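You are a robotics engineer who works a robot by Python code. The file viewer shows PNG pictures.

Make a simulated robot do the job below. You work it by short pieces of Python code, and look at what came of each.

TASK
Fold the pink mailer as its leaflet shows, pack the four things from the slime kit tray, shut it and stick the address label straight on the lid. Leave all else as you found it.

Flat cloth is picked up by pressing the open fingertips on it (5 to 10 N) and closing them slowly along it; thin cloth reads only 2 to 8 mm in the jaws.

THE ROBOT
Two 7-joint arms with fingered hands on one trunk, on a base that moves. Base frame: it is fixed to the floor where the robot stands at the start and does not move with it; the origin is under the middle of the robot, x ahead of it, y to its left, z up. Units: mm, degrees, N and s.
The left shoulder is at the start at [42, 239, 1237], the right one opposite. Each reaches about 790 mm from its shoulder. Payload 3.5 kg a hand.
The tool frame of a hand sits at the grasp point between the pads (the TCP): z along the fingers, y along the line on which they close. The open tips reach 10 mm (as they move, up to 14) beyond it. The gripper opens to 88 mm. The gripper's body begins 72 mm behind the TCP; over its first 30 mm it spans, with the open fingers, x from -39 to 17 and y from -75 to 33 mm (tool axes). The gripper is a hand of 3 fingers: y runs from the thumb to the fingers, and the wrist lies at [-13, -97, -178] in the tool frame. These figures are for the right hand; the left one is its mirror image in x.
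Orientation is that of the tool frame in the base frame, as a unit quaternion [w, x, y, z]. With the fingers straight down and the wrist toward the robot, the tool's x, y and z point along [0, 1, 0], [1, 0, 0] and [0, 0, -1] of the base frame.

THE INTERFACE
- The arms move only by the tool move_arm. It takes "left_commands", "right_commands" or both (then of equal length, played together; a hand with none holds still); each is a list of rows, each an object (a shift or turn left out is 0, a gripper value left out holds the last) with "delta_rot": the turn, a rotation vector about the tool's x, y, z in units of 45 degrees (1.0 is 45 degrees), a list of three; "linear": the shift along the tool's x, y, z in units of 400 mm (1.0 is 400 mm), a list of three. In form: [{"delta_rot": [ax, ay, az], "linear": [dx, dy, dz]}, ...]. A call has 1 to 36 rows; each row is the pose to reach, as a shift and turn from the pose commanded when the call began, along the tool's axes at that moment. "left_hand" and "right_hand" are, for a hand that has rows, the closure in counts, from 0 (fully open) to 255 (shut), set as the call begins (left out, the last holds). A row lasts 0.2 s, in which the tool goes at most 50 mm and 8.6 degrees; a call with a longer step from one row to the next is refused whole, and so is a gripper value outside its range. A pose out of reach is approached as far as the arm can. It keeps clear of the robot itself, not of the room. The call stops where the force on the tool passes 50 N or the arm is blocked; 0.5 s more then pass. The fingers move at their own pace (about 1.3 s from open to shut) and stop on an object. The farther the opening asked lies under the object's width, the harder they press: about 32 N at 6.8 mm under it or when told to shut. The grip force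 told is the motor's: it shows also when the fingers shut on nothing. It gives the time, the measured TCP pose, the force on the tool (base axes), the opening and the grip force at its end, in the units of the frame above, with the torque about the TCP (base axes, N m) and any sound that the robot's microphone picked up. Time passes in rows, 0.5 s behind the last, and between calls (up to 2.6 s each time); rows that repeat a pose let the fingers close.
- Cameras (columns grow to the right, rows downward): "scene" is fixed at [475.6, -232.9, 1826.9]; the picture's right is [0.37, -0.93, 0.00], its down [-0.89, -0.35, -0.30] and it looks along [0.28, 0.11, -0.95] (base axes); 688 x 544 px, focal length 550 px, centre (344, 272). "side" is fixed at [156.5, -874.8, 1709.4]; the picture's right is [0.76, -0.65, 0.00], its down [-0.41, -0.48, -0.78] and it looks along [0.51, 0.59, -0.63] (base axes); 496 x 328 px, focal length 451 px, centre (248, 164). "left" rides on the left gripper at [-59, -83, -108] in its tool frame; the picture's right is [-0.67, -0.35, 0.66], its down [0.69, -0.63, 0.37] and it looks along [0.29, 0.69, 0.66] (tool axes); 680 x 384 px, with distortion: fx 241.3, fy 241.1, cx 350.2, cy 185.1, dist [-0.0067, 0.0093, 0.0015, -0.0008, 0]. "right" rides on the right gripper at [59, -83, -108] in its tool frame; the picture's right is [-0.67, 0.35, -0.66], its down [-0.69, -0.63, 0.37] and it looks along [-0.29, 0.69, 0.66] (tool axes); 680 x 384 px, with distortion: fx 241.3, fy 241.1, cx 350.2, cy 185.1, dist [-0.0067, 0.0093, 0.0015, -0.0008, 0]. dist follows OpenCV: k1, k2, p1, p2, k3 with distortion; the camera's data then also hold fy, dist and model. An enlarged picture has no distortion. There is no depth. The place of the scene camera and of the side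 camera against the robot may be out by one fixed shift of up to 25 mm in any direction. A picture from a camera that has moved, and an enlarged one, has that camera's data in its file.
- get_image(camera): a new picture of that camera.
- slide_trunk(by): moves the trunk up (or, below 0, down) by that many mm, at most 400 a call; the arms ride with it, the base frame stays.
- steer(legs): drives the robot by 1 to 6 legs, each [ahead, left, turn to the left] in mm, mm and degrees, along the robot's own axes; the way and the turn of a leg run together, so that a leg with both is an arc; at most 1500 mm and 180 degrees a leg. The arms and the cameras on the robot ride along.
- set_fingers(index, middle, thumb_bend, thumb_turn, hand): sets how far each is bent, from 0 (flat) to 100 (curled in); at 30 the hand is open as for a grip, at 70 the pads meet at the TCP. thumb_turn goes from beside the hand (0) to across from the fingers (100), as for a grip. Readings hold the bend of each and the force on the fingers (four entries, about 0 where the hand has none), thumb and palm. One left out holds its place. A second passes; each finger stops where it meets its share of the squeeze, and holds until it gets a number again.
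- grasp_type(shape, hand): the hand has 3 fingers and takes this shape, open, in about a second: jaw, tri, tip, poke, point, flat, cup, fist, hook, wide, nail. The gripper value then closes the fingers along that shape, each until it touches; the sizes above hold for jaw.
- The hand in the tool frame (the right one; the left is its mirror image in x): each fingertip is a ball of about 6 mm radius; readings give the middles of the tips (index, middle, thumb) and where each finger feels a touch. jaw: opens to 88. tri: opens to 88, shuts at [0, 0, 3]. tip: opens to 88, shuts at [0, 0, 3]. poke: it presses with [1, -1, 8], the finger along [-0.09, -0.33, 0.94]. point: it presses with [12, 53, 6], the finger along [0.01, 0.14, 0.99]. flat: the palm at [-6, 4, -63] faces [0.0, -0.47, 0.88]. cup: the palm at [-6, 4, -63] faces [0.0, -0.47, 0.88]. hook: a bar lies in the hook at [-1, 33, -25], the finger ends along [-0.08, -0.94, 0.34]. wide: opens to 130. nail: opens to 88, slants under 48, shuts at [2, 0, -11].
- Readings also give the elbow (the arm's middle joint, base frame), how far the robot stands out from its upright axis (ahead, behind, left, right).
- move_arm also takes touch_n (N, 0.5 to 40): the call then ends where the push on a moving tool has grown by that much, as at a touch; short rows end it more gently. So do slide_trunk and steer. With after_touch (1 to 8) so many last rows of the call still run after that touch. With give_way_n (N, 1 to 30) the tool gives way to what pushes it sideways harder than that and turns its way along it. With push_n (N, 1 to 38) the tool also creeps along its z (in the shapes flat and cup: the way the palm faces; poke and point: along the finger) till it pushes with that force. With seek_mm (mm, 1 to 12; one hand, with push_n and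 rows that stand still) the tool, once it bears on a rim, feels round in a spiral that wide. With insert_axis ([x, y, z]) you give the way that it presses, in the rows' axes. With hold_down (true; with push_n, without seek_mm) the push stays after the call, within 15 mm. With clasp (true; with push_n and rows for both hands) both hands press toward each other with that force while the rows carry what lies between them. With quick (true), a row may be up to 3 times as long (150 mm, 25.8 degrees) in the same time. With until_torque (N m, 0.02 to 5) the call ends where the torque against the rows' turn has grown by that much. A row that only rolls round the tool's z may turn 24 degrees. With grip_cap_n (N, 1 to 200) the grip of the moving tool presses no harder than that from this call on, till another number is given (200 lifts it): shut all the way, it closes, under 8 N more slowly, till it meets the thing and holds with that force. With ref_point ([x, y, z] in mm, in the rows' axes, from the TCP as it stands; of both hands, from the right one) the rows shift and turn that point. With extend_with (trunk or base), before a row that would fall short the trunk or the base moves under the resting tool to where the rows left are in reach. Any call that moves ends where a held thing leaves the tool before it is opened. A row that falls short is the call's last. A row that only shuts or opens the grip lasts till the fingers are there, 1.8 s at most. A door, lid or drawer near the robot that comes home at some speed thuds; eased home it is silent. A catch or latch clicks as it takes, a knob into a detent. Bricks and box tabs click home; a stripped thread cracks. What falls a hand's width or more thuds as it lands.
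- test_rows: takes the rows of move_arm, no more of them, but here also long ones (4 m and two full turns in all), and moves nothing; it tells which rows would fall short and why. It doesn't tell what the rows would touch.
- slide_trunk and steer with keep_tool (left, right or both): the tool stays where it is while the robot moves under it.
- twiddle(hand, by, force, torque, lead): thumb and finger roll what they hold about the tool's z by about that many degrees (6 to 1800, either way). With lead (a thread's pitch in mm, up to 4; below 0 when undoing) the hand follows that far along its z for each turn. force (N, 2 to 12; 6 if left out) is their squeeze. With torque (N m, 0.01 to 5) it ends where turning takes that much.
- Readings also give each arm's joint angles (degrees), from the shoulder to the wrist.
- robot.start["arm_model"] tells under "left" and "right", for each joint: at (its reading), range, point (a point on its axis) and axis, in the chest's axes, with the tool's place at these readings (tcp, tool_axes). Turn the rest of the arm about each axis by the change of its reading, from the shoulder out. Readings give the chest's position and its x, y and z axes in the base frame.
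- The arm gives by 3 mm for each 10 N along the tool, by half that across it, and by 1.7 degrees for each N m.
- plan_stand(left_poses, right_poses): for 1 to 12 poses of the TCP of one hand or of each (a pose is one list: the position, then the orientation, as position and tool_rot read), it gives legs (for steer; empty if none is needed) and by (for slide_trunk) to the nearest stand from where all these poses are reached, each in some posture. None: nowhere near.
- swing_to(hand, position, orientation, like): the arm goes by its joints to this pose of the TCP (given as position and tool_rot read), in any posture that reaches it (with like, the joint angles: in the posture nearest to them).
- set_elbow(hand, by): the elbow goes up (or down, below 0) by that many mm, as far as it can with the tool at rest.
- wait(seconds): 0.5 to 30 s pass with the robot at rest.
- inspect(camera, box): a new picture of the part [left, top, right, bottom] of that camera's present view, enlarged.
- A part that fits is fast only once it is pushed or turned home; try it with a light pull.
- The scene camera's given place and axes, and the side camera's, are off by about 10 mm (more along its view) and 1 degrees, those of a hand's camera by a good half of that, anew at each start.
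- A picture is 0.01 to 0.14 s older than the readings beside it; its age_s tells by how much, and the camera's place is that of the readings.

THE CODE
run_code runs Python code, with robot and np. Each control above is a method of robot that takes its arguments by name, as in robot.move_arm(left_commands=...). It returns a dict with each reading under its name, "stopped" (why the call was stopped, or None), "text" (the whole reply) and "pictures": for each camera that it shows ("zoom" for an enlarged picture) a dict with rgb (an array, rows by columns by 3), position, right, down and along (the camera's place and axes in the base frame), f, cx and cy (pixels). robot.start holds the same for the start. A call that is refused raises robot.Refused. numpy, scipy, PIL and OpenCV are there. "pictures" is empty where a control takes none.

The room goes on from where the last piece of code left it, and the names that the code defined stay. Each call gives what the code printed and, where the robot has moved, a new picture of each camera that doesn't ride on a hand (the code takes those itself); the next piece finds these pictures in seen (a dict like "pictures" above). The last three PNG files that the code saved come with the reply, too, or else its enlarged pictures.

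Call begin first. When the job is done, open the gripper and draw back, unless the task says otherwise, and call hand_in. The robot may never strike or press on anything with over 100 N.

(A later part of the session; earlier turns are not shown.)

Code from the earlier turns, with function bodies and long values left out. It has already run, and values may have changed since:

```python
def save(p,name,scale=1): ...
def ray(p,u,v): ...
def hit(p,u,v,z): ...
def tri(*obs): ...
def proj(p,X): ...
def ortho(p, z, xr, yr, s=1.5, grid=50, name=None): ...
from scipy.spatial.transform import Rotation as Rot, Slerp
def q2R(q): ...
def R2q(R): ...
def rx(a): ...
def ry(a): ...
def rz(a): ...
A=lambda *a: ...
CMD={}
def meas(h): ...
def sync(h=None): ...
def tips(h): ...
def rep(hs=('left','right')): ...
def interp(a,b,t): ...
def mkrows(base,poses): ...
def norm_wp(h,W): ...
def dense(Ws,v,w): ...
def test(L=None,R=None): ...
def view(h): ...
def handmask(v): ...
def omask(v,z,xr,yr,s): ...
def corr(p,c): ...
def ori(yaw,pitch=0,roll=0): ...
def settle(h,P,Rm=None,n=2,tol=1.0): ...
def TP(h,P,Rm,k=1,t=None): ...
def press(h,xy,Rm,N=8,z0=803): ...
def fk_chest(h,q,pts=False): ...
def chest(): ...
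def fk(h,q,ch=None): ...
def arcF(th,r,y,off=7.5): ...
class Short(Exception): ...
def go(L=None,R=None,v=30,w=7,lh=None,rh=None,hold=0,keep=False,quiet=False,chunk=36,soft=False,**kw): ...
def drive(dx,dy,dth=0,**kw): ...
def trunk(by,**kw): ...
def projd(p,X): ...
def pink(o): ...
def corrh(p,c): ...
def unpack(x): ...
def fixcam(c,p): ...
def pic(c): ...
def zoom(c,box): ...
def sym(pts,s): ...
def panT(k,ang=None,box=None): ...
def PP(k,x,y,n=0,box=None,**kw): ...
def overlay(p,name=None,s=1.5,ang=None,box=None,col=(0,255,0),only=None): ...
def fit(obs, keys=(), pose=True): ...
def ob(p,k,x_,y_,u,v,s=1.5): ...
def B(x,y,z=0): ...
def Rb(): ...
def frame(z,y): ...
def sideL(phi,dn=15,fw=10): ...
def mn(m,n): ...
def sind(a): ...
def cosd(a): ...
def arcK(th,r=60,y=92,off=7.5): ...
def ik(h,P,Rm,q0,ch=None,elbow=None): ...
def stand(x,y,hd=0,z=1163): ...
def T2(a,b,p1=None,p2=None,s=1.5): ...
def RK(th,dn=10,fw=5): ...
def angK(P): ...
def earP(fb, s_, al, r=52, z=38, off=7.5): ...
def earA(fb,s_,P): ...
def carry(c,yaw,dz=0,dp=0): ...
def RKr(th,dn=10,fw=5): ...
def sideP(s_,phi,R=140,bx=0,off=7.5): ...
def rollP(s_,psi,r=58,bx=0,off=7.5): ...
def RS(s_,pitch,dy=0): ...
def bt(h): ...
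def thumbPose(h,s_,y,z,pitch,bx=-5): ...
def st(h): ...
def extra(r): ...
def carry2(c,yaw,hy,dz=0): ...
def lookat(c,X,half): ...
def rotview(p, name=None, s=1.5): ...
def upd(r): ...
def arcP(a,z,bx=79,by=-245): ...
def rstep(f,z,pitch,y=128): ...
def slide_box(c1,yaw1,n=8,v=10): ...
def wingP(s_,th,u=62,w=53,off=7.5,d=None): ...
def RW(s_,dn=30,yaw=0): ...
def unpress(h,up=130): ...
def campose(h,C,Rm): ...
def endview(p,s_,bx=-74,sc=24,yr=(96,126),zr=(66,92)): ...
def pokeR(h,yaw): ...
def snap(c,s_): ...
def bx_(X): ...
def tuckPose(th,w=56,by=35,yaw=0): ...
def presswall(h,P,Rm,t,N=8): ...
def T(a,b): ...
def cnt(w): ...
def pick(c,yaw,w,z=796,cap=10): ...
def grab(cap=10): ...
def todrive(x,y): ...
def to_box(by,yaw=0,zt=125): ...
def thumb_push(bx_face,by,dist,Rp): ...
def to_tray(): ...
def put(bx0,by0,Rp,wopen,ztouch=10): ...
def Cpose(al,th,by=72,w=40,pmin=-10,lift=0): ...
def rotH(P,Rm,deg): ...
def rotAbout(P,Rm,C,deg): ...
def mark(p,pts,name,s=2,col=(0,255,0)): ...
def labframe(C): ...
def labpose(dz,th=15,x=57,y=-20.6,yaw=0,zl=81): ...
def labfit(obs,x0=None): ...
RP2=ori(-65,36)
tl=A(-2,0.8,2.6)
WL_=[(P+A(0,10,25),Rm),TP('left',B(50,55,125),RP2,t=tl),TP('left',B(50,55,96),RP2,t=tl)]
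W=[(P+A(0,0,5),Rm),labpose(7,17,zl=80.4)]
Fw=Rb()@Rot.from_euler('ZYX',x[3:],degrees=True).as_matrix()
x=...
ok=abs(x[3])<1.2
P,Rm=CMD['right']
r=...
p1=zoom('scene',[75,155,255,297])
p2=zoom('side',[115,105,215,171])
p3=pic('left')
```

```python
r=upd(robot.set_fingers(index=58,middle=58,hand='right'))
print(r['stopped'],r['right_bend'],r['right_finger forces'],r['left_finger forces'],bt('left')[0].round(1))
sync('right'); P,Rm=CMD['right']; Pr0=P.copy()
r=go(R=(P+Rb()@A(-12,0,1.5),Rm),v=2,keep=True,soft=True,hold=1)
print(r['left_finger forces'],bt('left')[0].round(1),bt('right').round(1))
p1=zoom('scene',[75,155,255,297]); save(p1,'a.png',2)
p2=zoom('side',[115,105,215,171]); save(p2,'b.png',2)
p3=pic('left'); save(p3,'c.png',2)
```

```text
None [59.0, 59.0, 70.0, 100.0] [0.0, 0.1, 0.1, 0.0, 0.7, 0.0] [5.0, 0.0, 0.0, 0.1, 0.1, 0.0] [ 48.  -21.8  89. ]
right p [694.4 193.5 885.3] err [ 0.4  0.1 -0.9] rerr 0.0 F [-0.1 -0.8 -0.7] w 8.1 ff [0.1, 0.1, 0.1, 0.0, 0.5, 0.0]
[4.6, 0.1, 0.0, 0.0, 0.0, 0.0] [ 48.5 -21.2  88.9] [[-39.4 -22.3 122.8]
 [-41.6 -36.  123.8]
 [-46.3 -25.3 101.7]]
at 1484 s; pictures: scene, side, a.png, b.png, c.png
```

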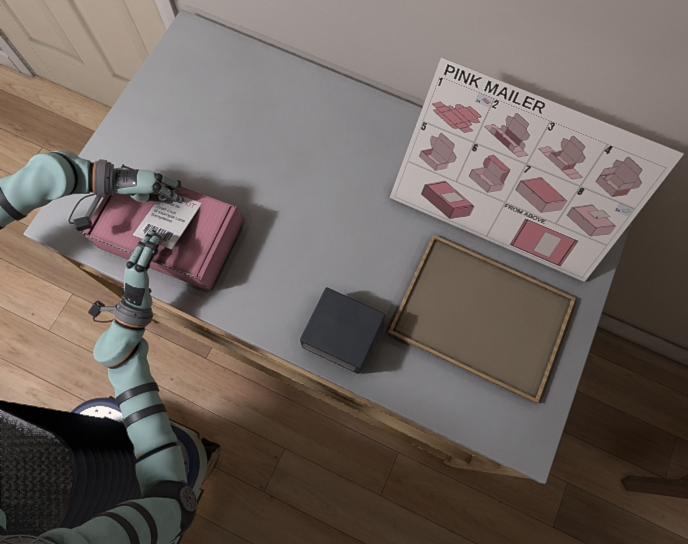

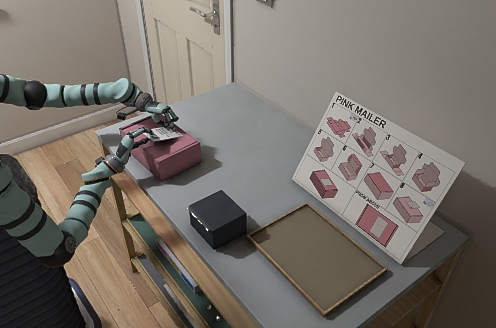

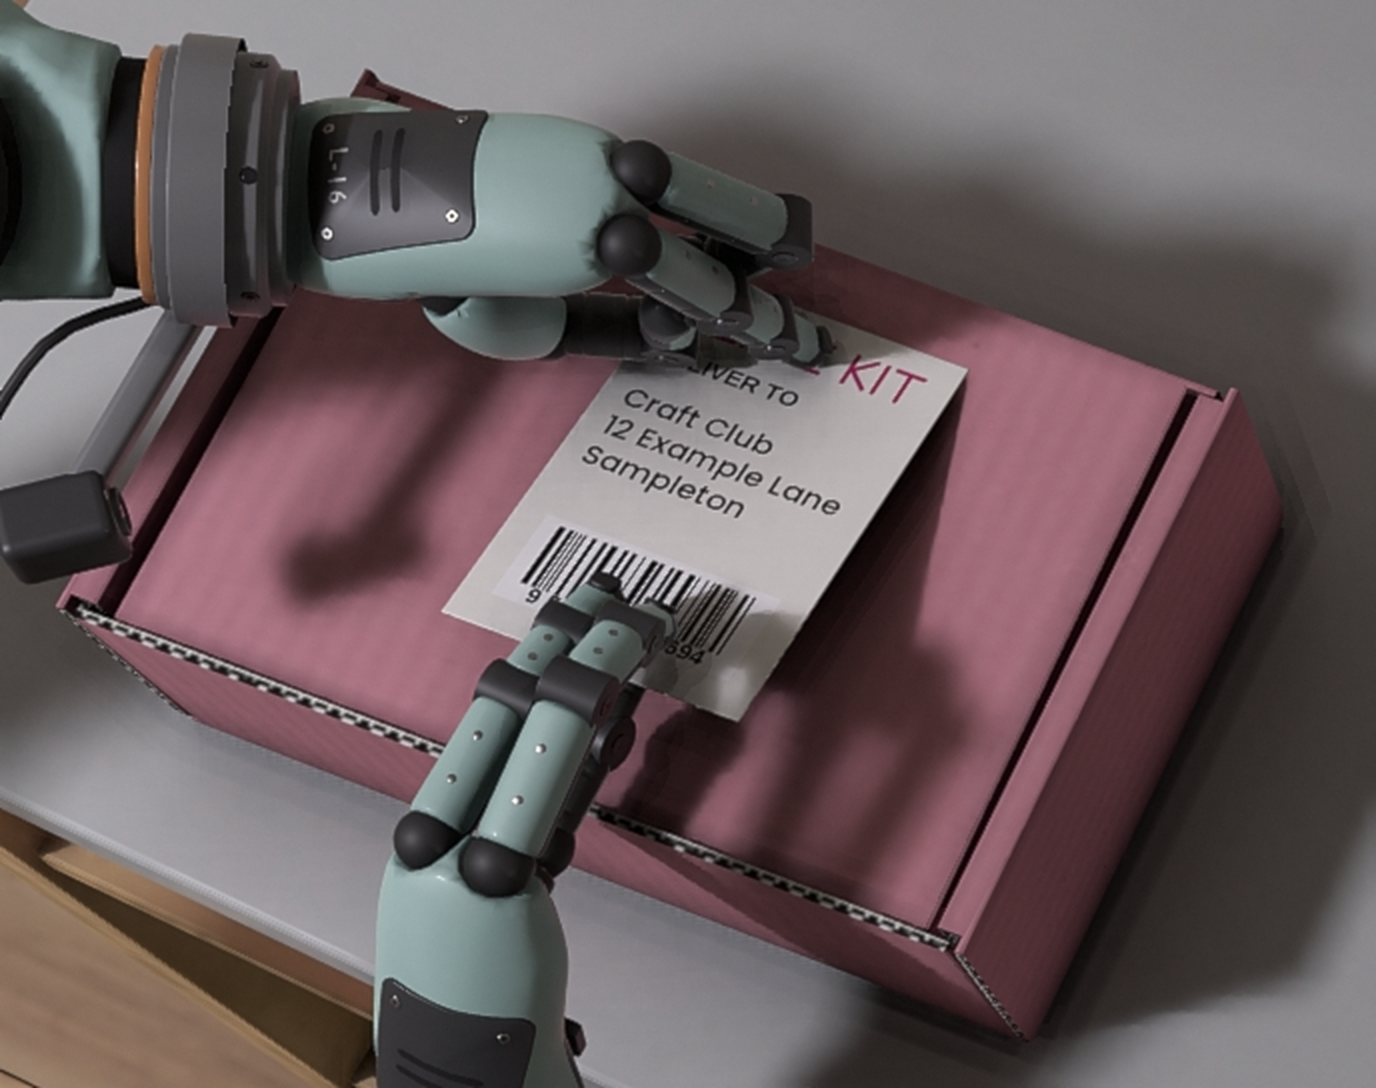

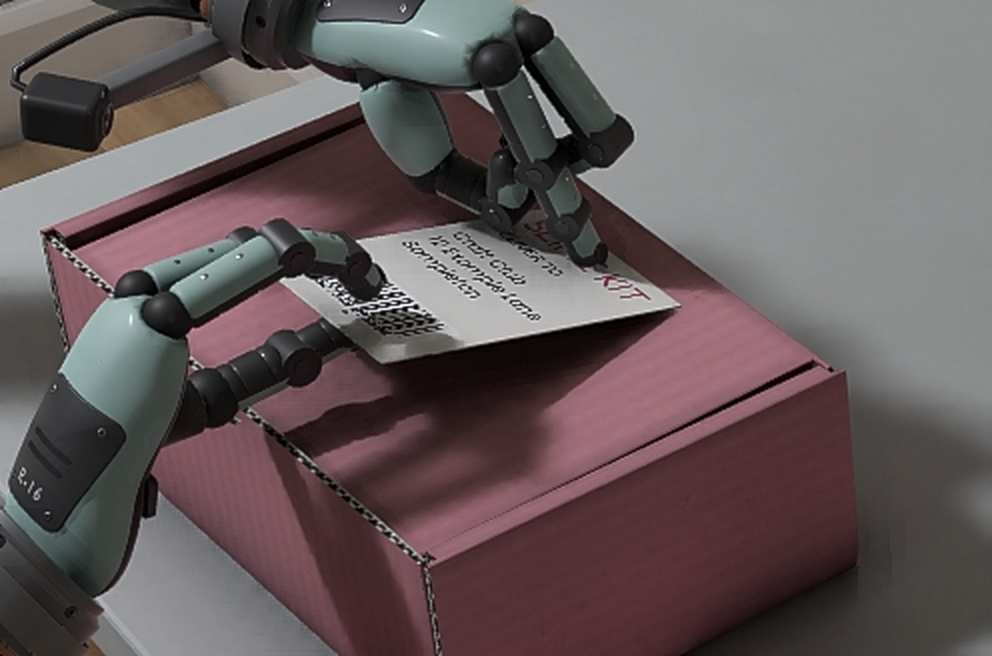

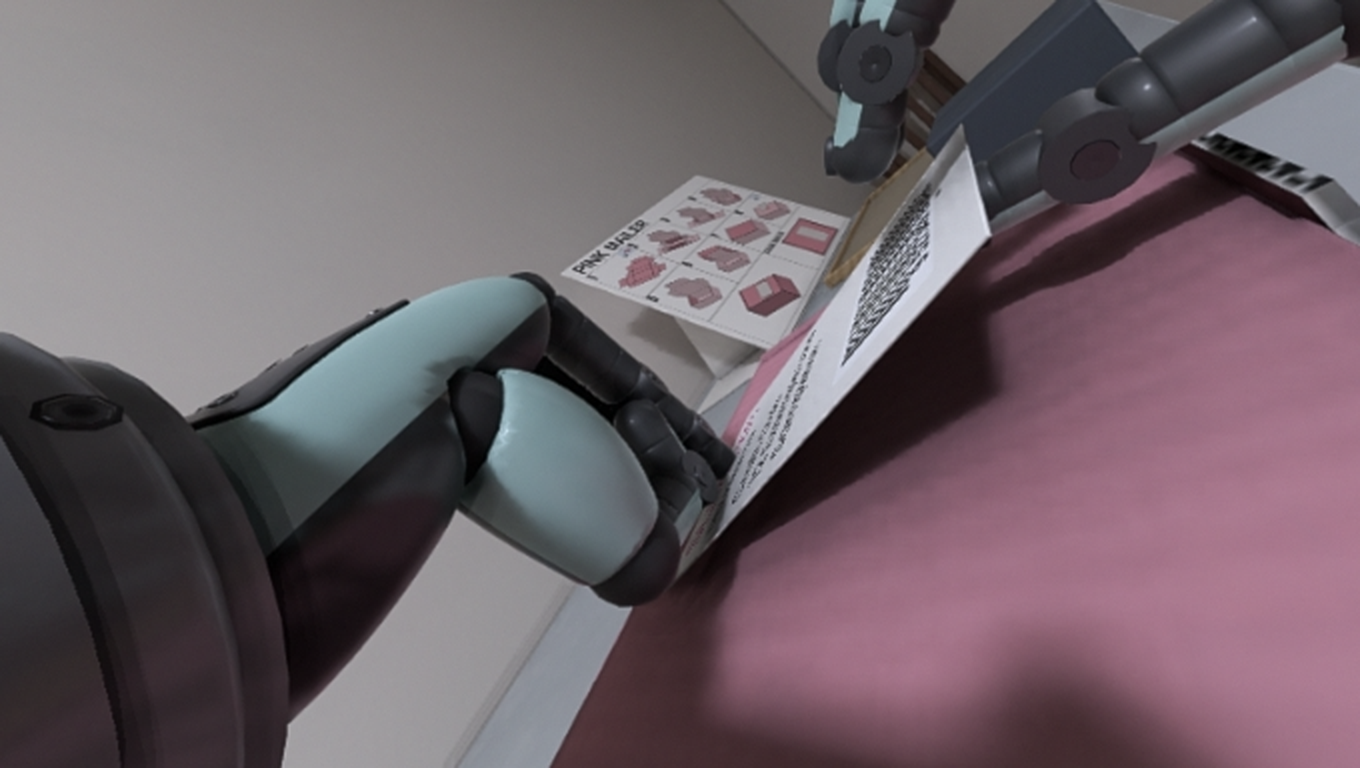

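```python
P,Rm=CMD['right']
r=go(R=[(P+Rb()@A(-10,0,-1.5),Rm),(P+Rb()@A(-30,0,-1.5),Rm)],v=2,keep=True,soft=True,hold=2)
print(r['left_finger forces'],bt('left')[0].round(1),bt('right').round(1))
p1=zoom('scene',[75,155,255,297]); save(p1,'a.png',2)
p2=zoom('side',[115,105,215,171]); save(p2,'b.png',2)
p3=pic('left'); save(p3,'c.png',2)
```

```text
right p [664.5 192.5 885.3] err [ 0.5 -0.6  0.6] rerr 0.1 F [-0.2  0.1  0.1] w 10.9 ff [0.0, 0.0, 0.0, 0.1, 0.0, 0.1]
[0.1, 0.0, 0.0, 0.1, 0.1, 0.0] [ 47.2 -20.3  87.5] [[-69.1 -22.3 127.5]
 [-71.6 -36.7 123.5]
 [-76.2 -25.9 102.4]]
at 1487 s; pictures: scene, side, a.png, b.png, c.png
```

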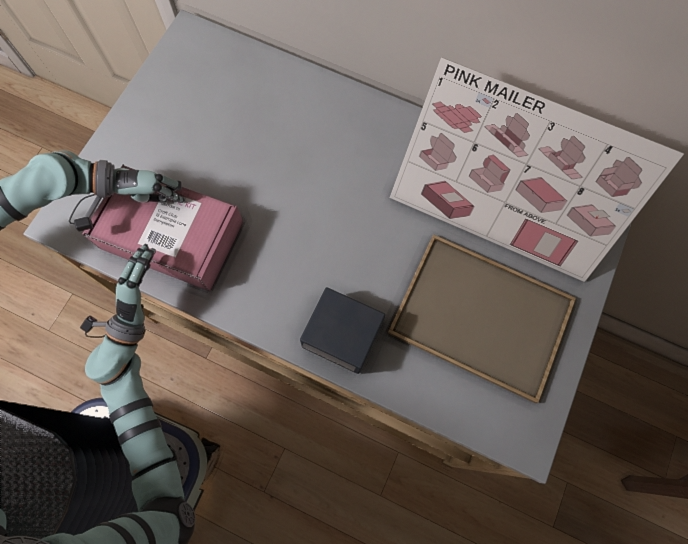

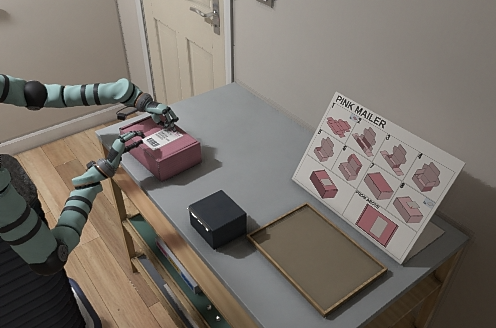

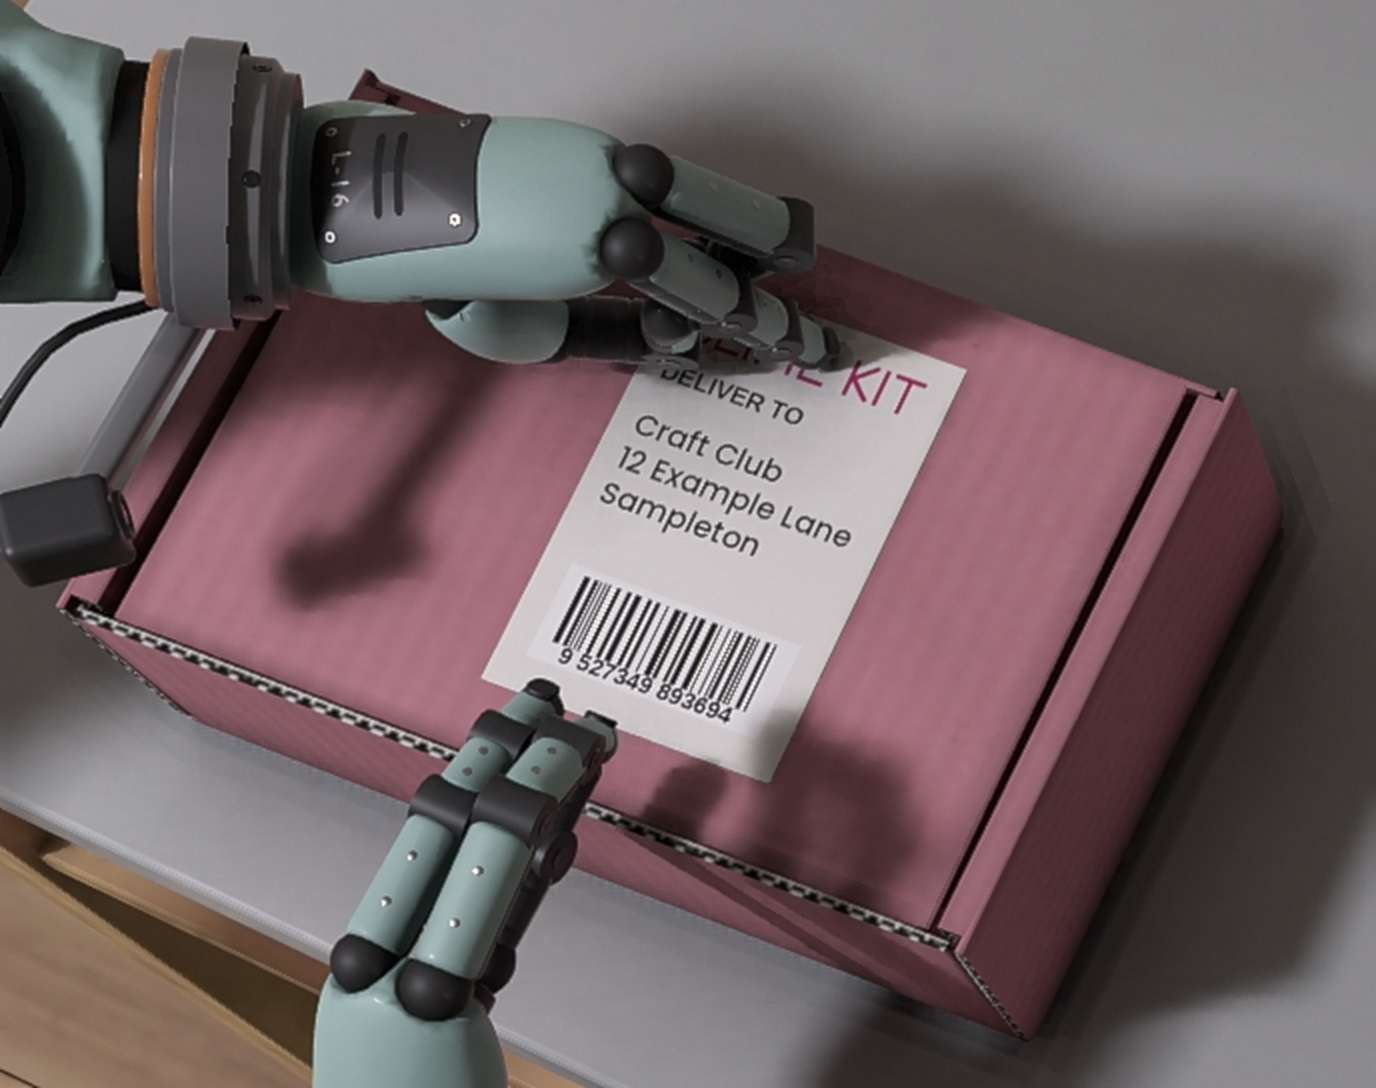

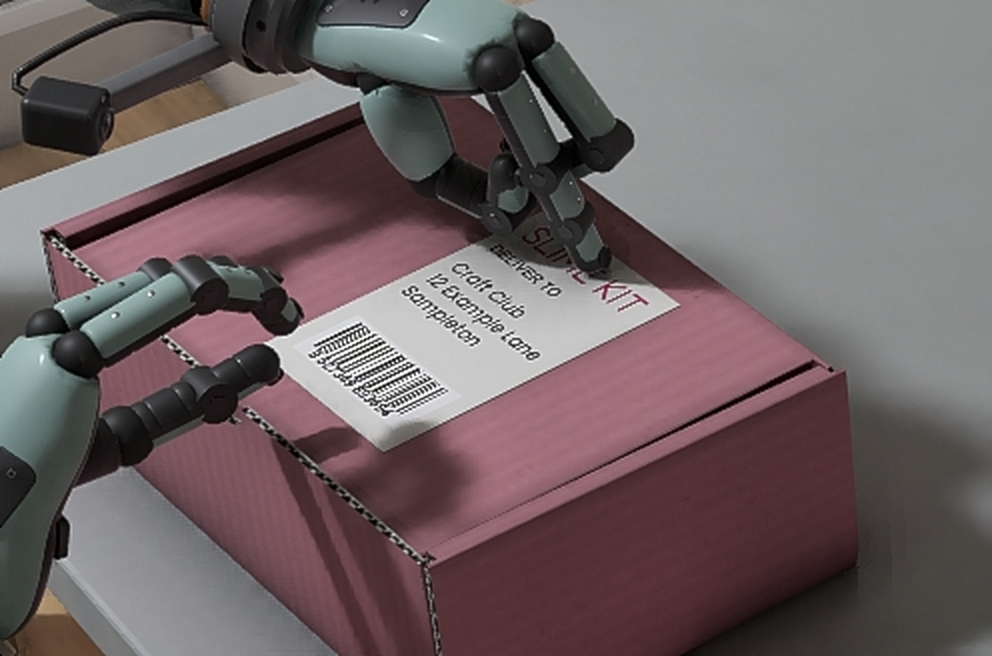

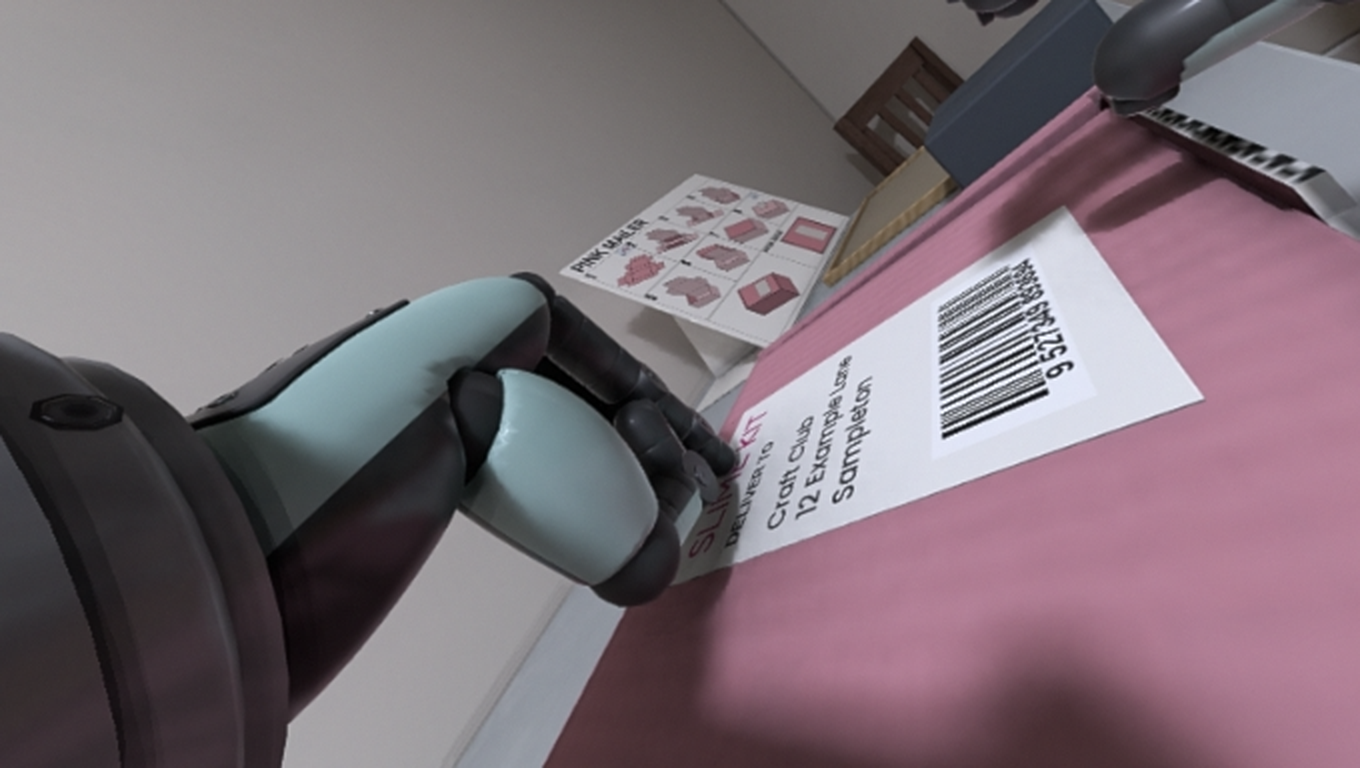

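```python
x=labfit([(p1,1,966/2,370/2),(p1,2,770/2,783/2),(p1,3,482/2,677/2),(p2,1,679/2,306/2),(p2,2,384/2,451/2)])
P,Rm=CMD['right']
W=[(P+A(-30,0,10),Rm),(P+A(-40,-100,50),Rm)]
r=test(R=W); assert 'every row' in r['text']
go(R=W,v=12)
def dab(bx,by,N=8,Rm=RP2,z0=None,wait=1.5):
    zl=80.4+(bx-57)*0.035+5.5
    if z0 is None:
        go(L=TP('left',B(bx,by,zl+12),Rm,t=tl),v=8,hold=1,quiet=True)
        go(L=TP('left',B(bx,by,zl+3),Rm,t=tl),v=4,hold=1,quiet=True); z=zl+1
    else: z=z0
    for i in range(10):
        r=go(L=TP('left',B(bx,by,z),Rm,t=tl),v=2,hold=1,keep=True,quiet=True,soft=True)
        f=r['left_finger forces'][0]
        if f>N-0.8 or r['stopped'] or r['left_finger forces'][4]>1: break
        z-=float(np.clip((N-f)/2.0,0.8,2.0))
    r=upd(robot.wait(seconds=wait)); print((bx,by),'z',round(z,1),r['left_finger forces'],r['left_mean force'],bt('left')[0].round(1),r['left_bend'][0])
    go(L=TP('left',B(bx,by,zl+12),Rm,t=tl),v=4,keep=True,quiet=True)
dab(47,-22,8,z0=86)
dab(0,-20,8)
p1=zoom('scene',[75,155,255,297]); save(p1,'a.png',2)
p2=zoom('side',[115,105,215,171]); save(p2,'b.png',2)
```

```text
centre [  0.2 -19.4  79. ] yaw,tilt,roll [ 0.9 -1.4 -0.2] far mid [ 57.2 -18.6  80.4] rms 0.32
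every row is in reach
right fingertips at the last pose, as now bent (base frame): [[634.0, 96.0, 956.0], [632.0, 82.0, 953.0], [628.0, 93.0, 931.0]]
right p [627.3  93.2 934.5] err [ 3.3  0.1 -0.2] rerr 0.1 F [-0.5 -0.5  0.9] w 10.9 ff [0.1, 0.0, 0.0, 0.0, 0.0, 0.0]
(47, -22) z 84.0 [7.5, 0.1, 0.0, 0.1, 0.0, 0.1] [0.45, 0.27, 7.19] [ 45.8 -21.3  85. ] 70.0
(0, -20) z 78.9 [7.3, 0.0, 0.0, 0.0, 0.1, 0.0] [0.19, 0.49, 7.46] [  0.5 -20.9  83.8] 71.0
at 1502 s; pictures: scene, side, a.png, b.png
```

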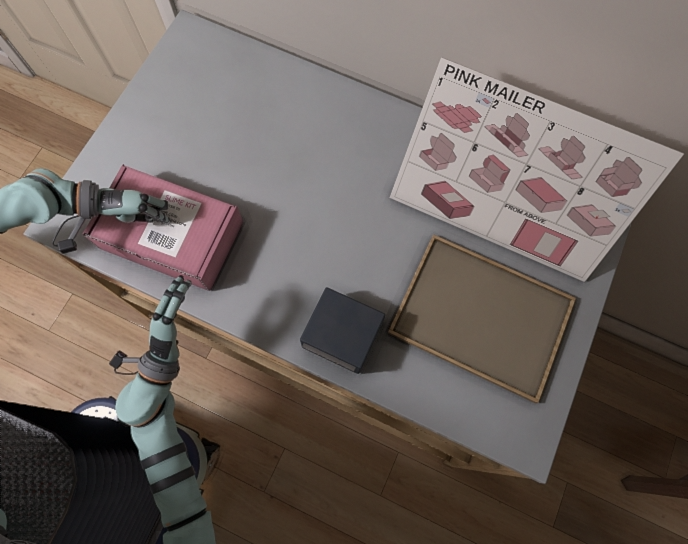

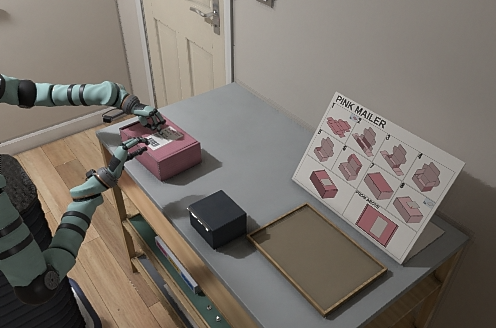

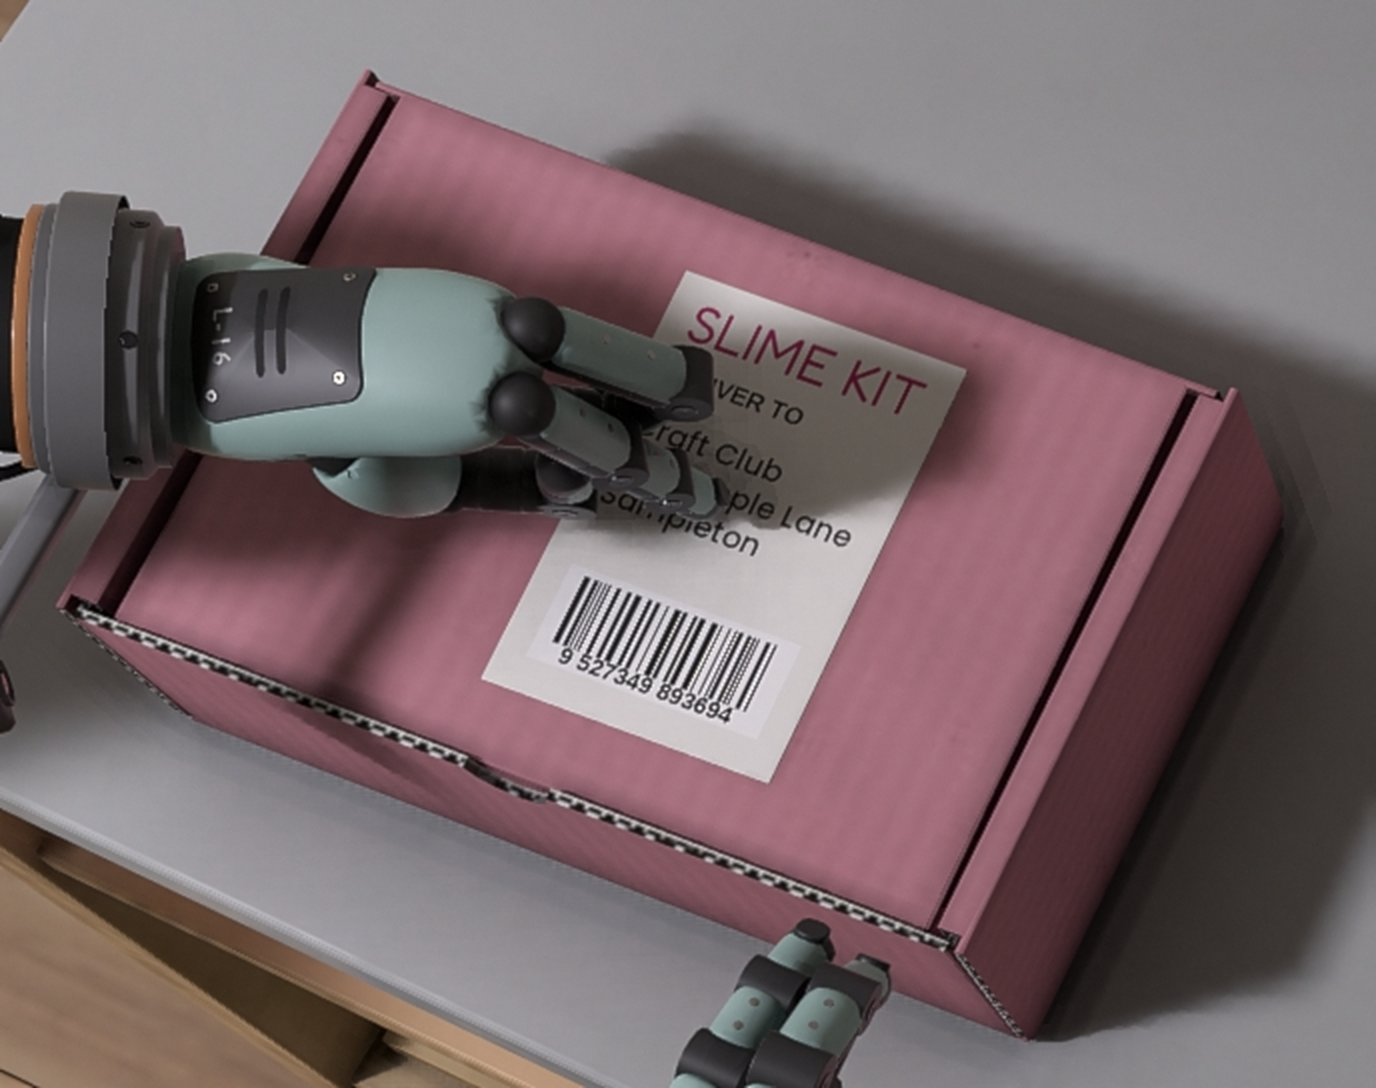

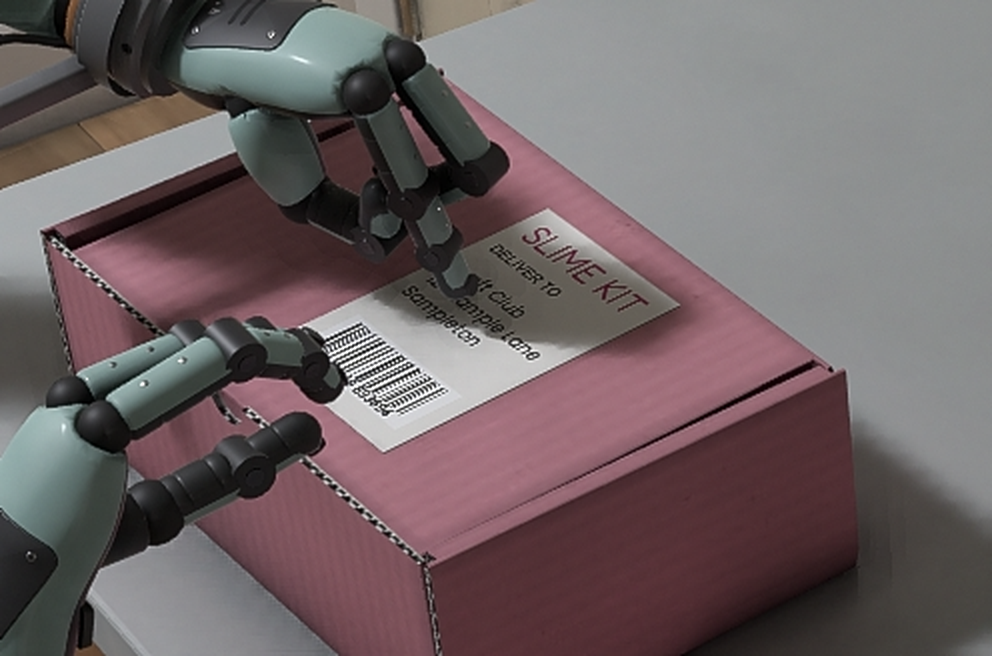

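```python
RP3=ori(-78,35)
r=test(L=[TP('left',B(46,-47,90),RP2,t=tl),TP('left',B(-45,-47,85),RP3,t=tl),TP('left',B(-45,8,85),RP3,t=tl)]); assert 'every row' in r['text']
dab(46,8,8,wait=1); dab(46,-46,8,wait=1); dab(0,-46,8,wait=1)
dab(-45,-47,7,Rm=RP3,wait=1); dab(-42,-20,7,Rm=RP3,wait=1); dab(-45,7,7,Rm=RP3,wait=1); dab(0,8,8,wait=1)
p1=zoom('scene',[75,155,255,297]); save(p1,'a.png',2)
p2=zoom('side',[115,105,215,171]); save(p2,'b.png',2)
```

```text
every row is in reach
left fingertips at the last pose, as now bent (base frame): [[698.0, 227.0, 866.0], [702.0, 253.0, 898.0], [690.0, 248.0, 894.0]]
(46, 8) z 79.9 [8.2, 0.1, 0.1, 0.0, 0.0, 0.0] [0.0, 1.18, 8.2] [46.7  6.7 83.8] 71.0
(46, -46) z 81.7 [6.9, 0.0, 0.0, 0.0, 0.0, 0.0] [-2.19, 1.96, 7.0] [ 45.8 -43.7  85.4] 71.0
(0, -46) z 80.9 [8.3, 0.0, 0.0, 0.1, 0.0, 0.1] [-0.42, 0.85, 8.03] [  1.  -47.4  83.3] 70.0
(-45, -47) z 78.5 [8.0, 0.0, 0.1, 0.0, 0.0, 0.0] [-0.86, -0.35, 7.64] [-46.5 -45.7  81.8] 70.0
(-42, -20) z 78.6 [7.8, 0.1, 0.1, 0.0, 0.0, 0.0] [-0.54, 1.16, 7.61] [-43.2 -19.8  81. ] 70.0
(-45, 7) z 79.5 [8.1, 0.0, 0.0, 0.0, 0.1, 0.1] [0.67, 1.38, 7.8] [-44.9   7.1  81.8] 71.0
(0, 8) z 81.5 [8.5, 0.1, 0.0, 0.0, 0.0, 0.0] [-2.35, 1.82, 8.2] [ 0.3  9.1 82.9] 71.0
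at 1552 s; pictures: scene, side, a.png, b.png
```

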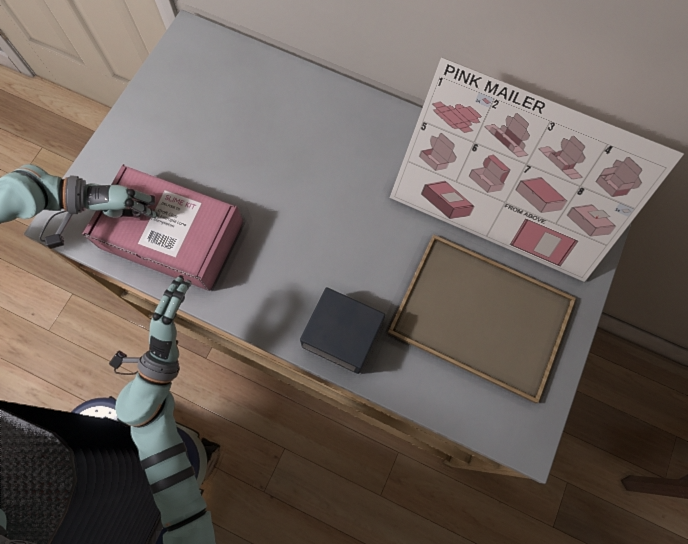

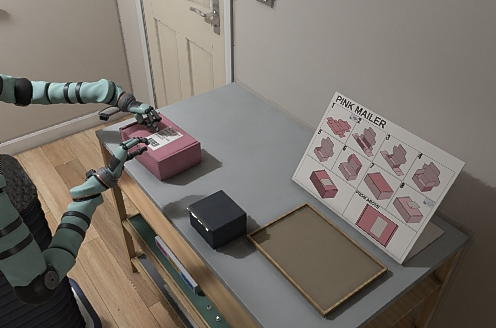

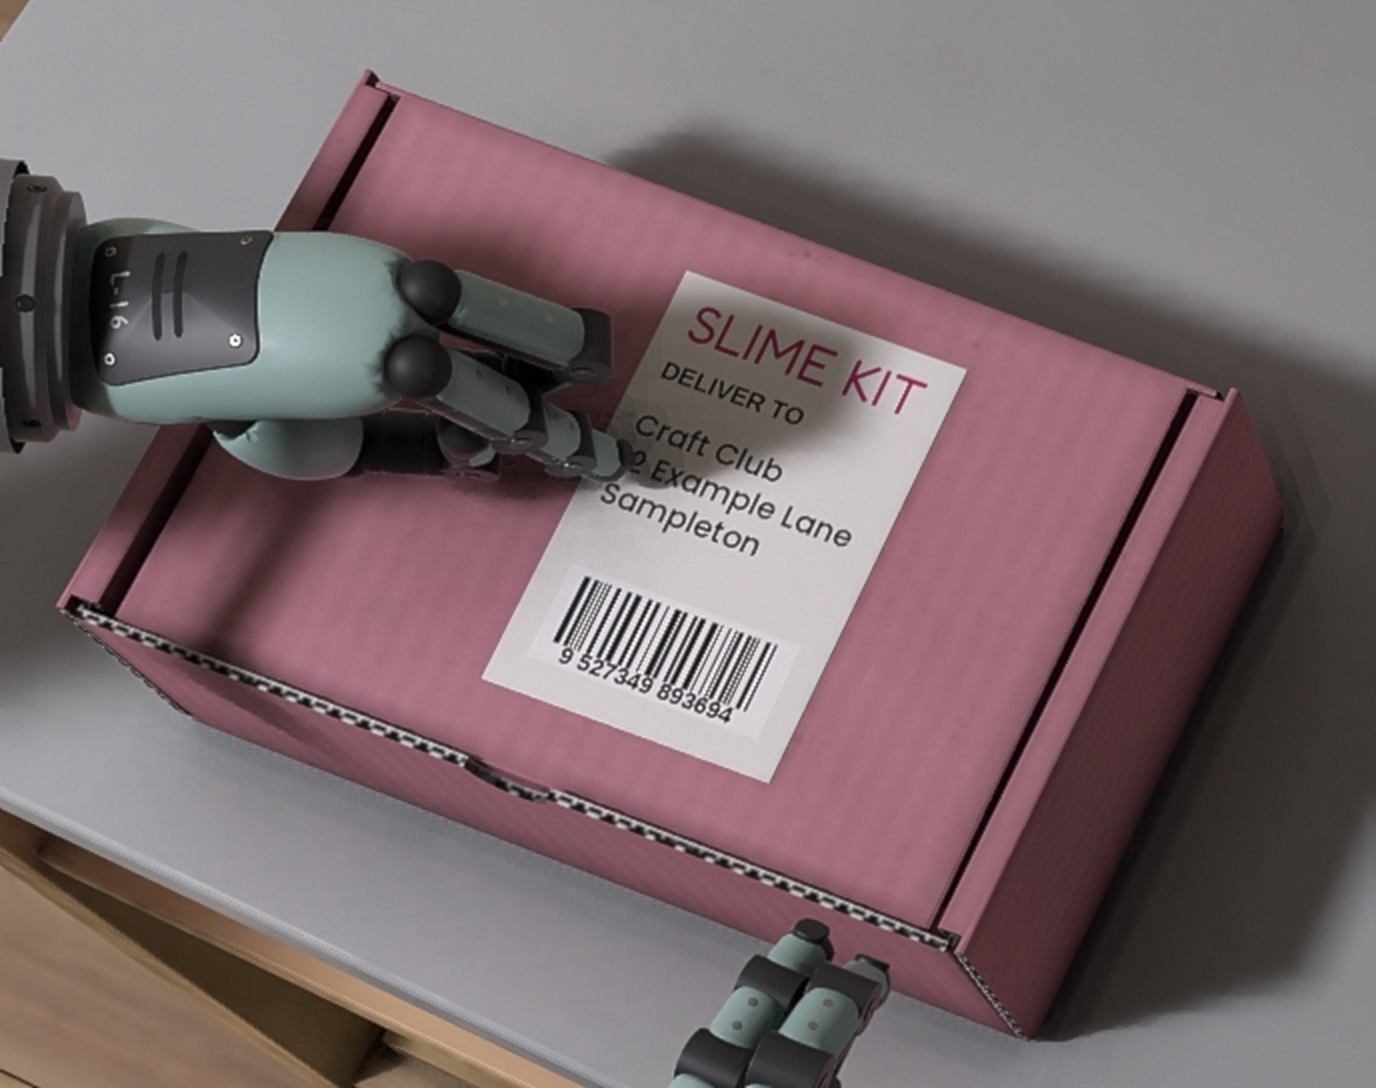

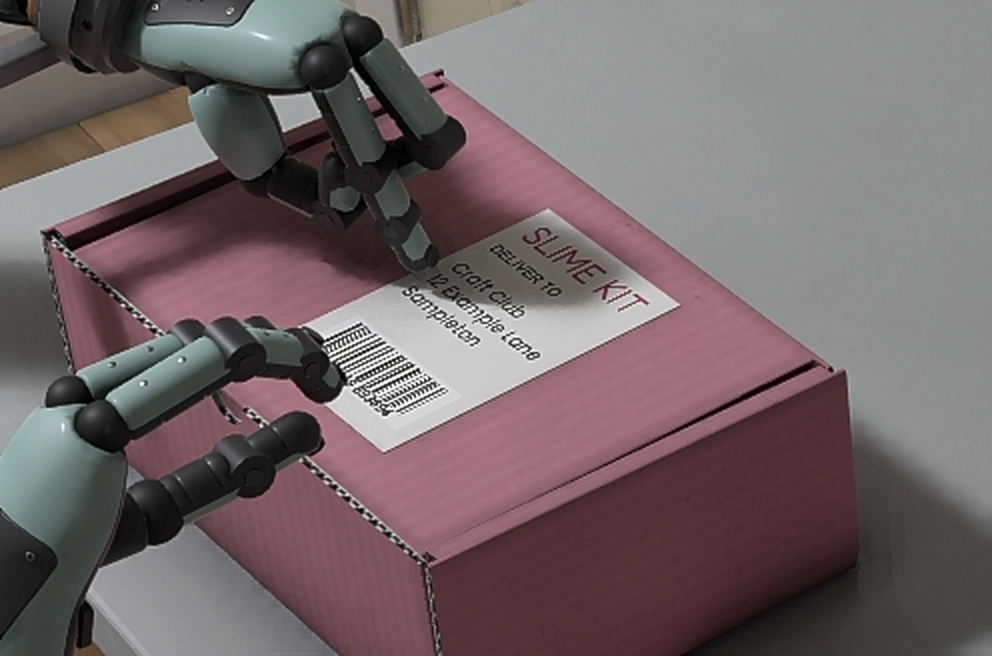

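```python
pA=p1
go(L=TP('left',B(20,-12,96),RP2,t=tl),v=8,hold=1,quiet=True)
for z in np.arange(87,79,-1.0):
    r=go(L=TP('left',B(20,-12,z),RP2,t=tl),v=2,hold=1,keep=True,quiet=True,soft=True)
    if r['left_finger forces'][0]>1.8: break
print(z,r['left_finger forces'],bt('left')[0].round(1))
for y in (-15,-18,-21):
    r=go(L=TP('left',B(20,y,z),RP2,t=tl),v=1,hold=1,keep=True,quiet=True,soft=True)
    print(y,r['left_finger forces'][0],r['left_contact_force'],bt('left')[0].round(1))
go(L=TP('left',B(20,-20,100),RP2,t=tl),v=3,keep=True,quiet=True)
go(L=TP('left',B(20,90,150),RP2,t=tl),v=15,quiet=True)
p1=zoom('scene',[75,155,255,297]); save(p1,'a.png',2)
p2=zoom('side',[115,105,215,171]); save(p2,'b.png',2)
```

```text
83.0 [3.6, 0.0, 0.0, 0.0, 0.0, 0.0] [ 17.6 -14.5  83.8]
-15 6.7 [2.7, -1.1, 6.6] [ 17.5 -13.4  86.3]
-18 7.8 [0.7, -0.7, 7.8] [ 16.  -12.8  85.6]
-21 10.8 [-0.3, 0.4, 11.4] [ 13.2 -14.2  86.6]
at 1565 s; pictures: scene, side, a.png, b.png
```

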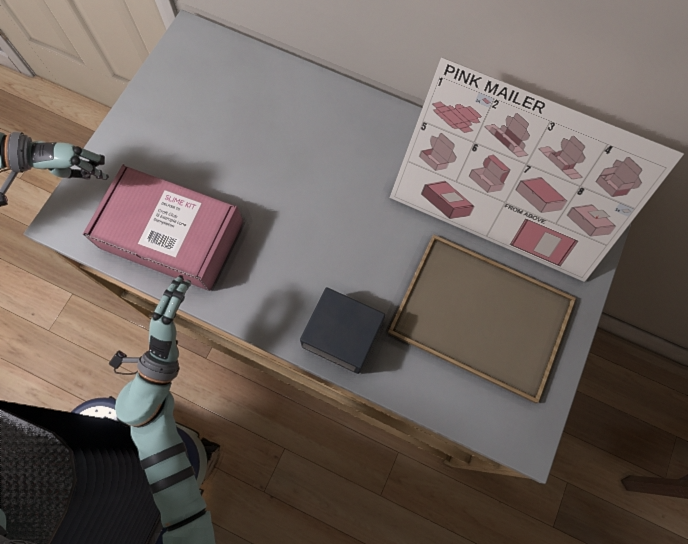

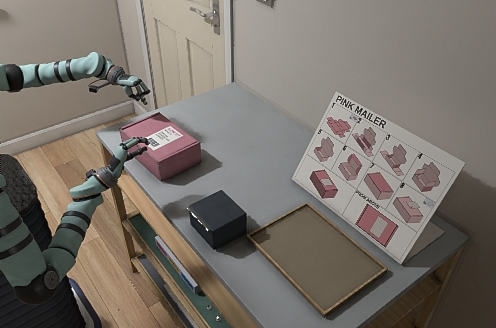

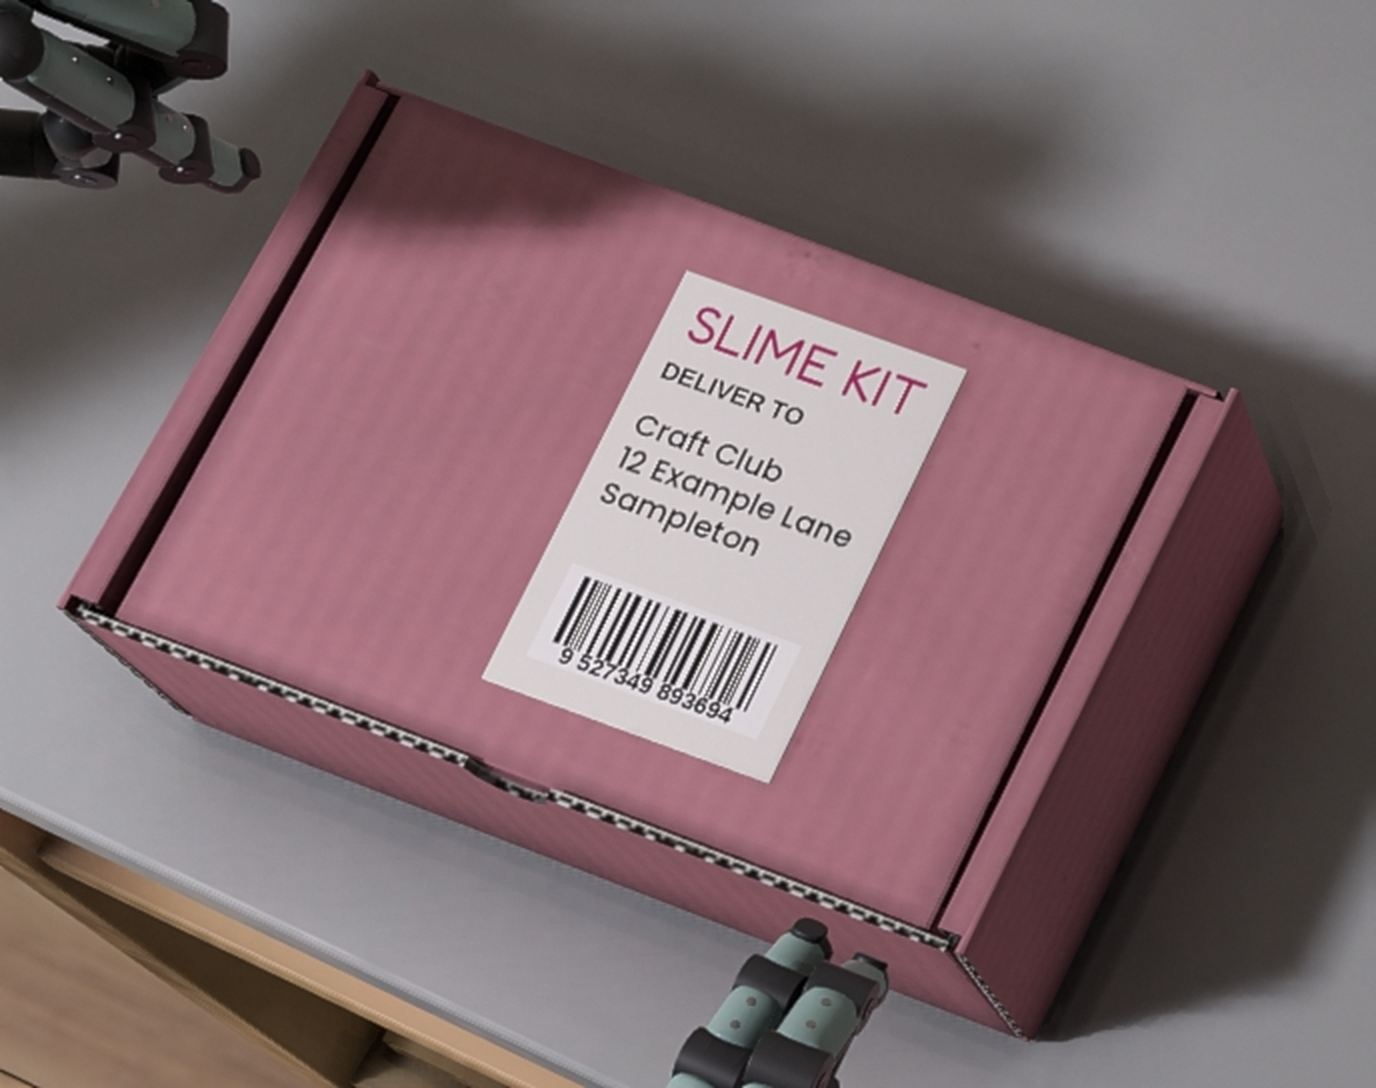

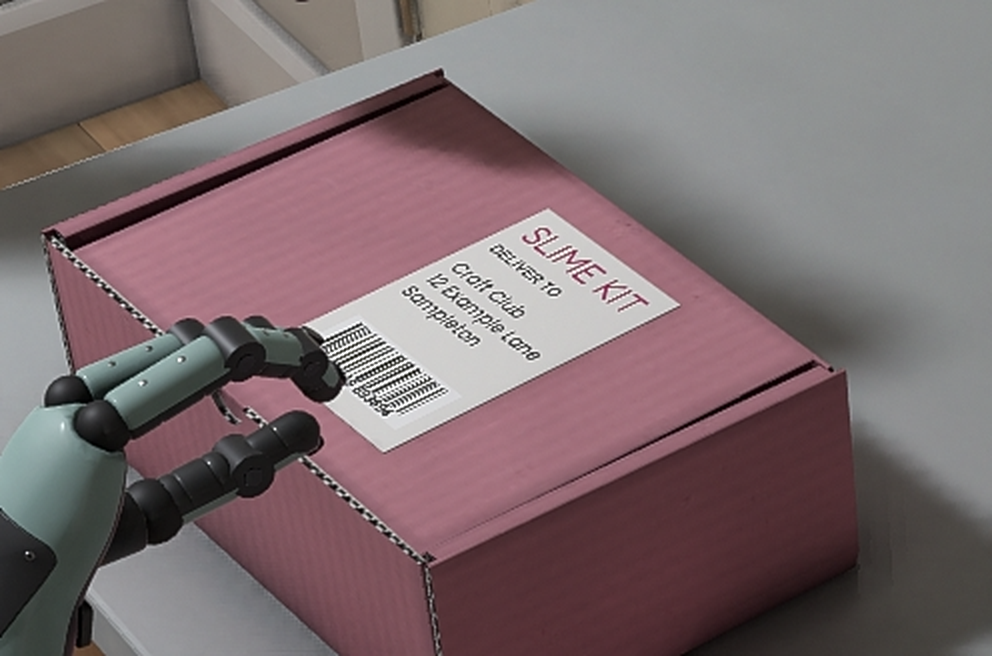

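```python
pA=p1
go(L=[TP('left',B(15,-25,115),RP2,t=tl),TP('left',B(15,-25,94),RP2,t=tl)],v=12,hold=1,quiet=True)
for z in np.arange(87,79,-1.0):
    r=go(L=TP('left',B(15,-25,z),RP2,t=tl),v=2,hold=1,keep=True,quiet=True,soft=True)
    if r['left_finger forces'][0]>3.5: break
print(z,r['left_finger forces'],bt('left')[0].round(1))
for s in (2.5,5,7.5):
    r=go(L=TP('left',B(15-0.42*s,-25+0.91*s,z),RP2,t=tl),v=1,hold=2,keep=True,quiet=True,soft=True)
    print(s,r['left_finger forces'][0],r['left_contact_force'],bt('left')[0].round(1),r['left_fingertips'][0])
go(L=TP('left',B(12,-18,100),RP2,t=tl),v=3,keep=True,quiet=True)
go(L=TP('left',B(20,90,150),RP2,t=tl),v=15,quiet=True)
p1=zoom('scene',[75,155,255,297]); save(p1,'a.png',2)
import cv2
def shift(a,b,box):
    g=lambda p:np.float32(cv2.cvtColor(p['rgb'],cv2.COLOR_RGB2GRAY))[box[1]:box[3],box[0]:box[2]]
    return np.round(cv2.phaseCorrelate(g(a),g(b))[0],2)
print('label px shift',shift(pA,p1,(280,150,460,370)),'box corner px shift',shift(pA,p1,(560,170,660,280)))
```

```text
83.0 [4.4, 0.0, 0.0, 0.1, 0.1, 0.0] [ 14.4 -26.   84.1]
2.5 4.1 [1.6, -1.4, 4.4] [ 13.8 -23.4  83.4] [-2.1, -0.3, 2.8]
5 2.7 [0.1, -1.9, 2.0] [ 15.6 -22.3  84.4] [-0.5, 2.5, 3.8]
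7.5 2.8 [-0.2, -1.4, 3.0] [ 14.2 -20.9  82.8] [-0.5, 2.5, 3.8]
label px shift [-0.   0.5] box corner px shift [-0.1 -0. ]
at 1580 s; pictures: scene, side, a.png
```

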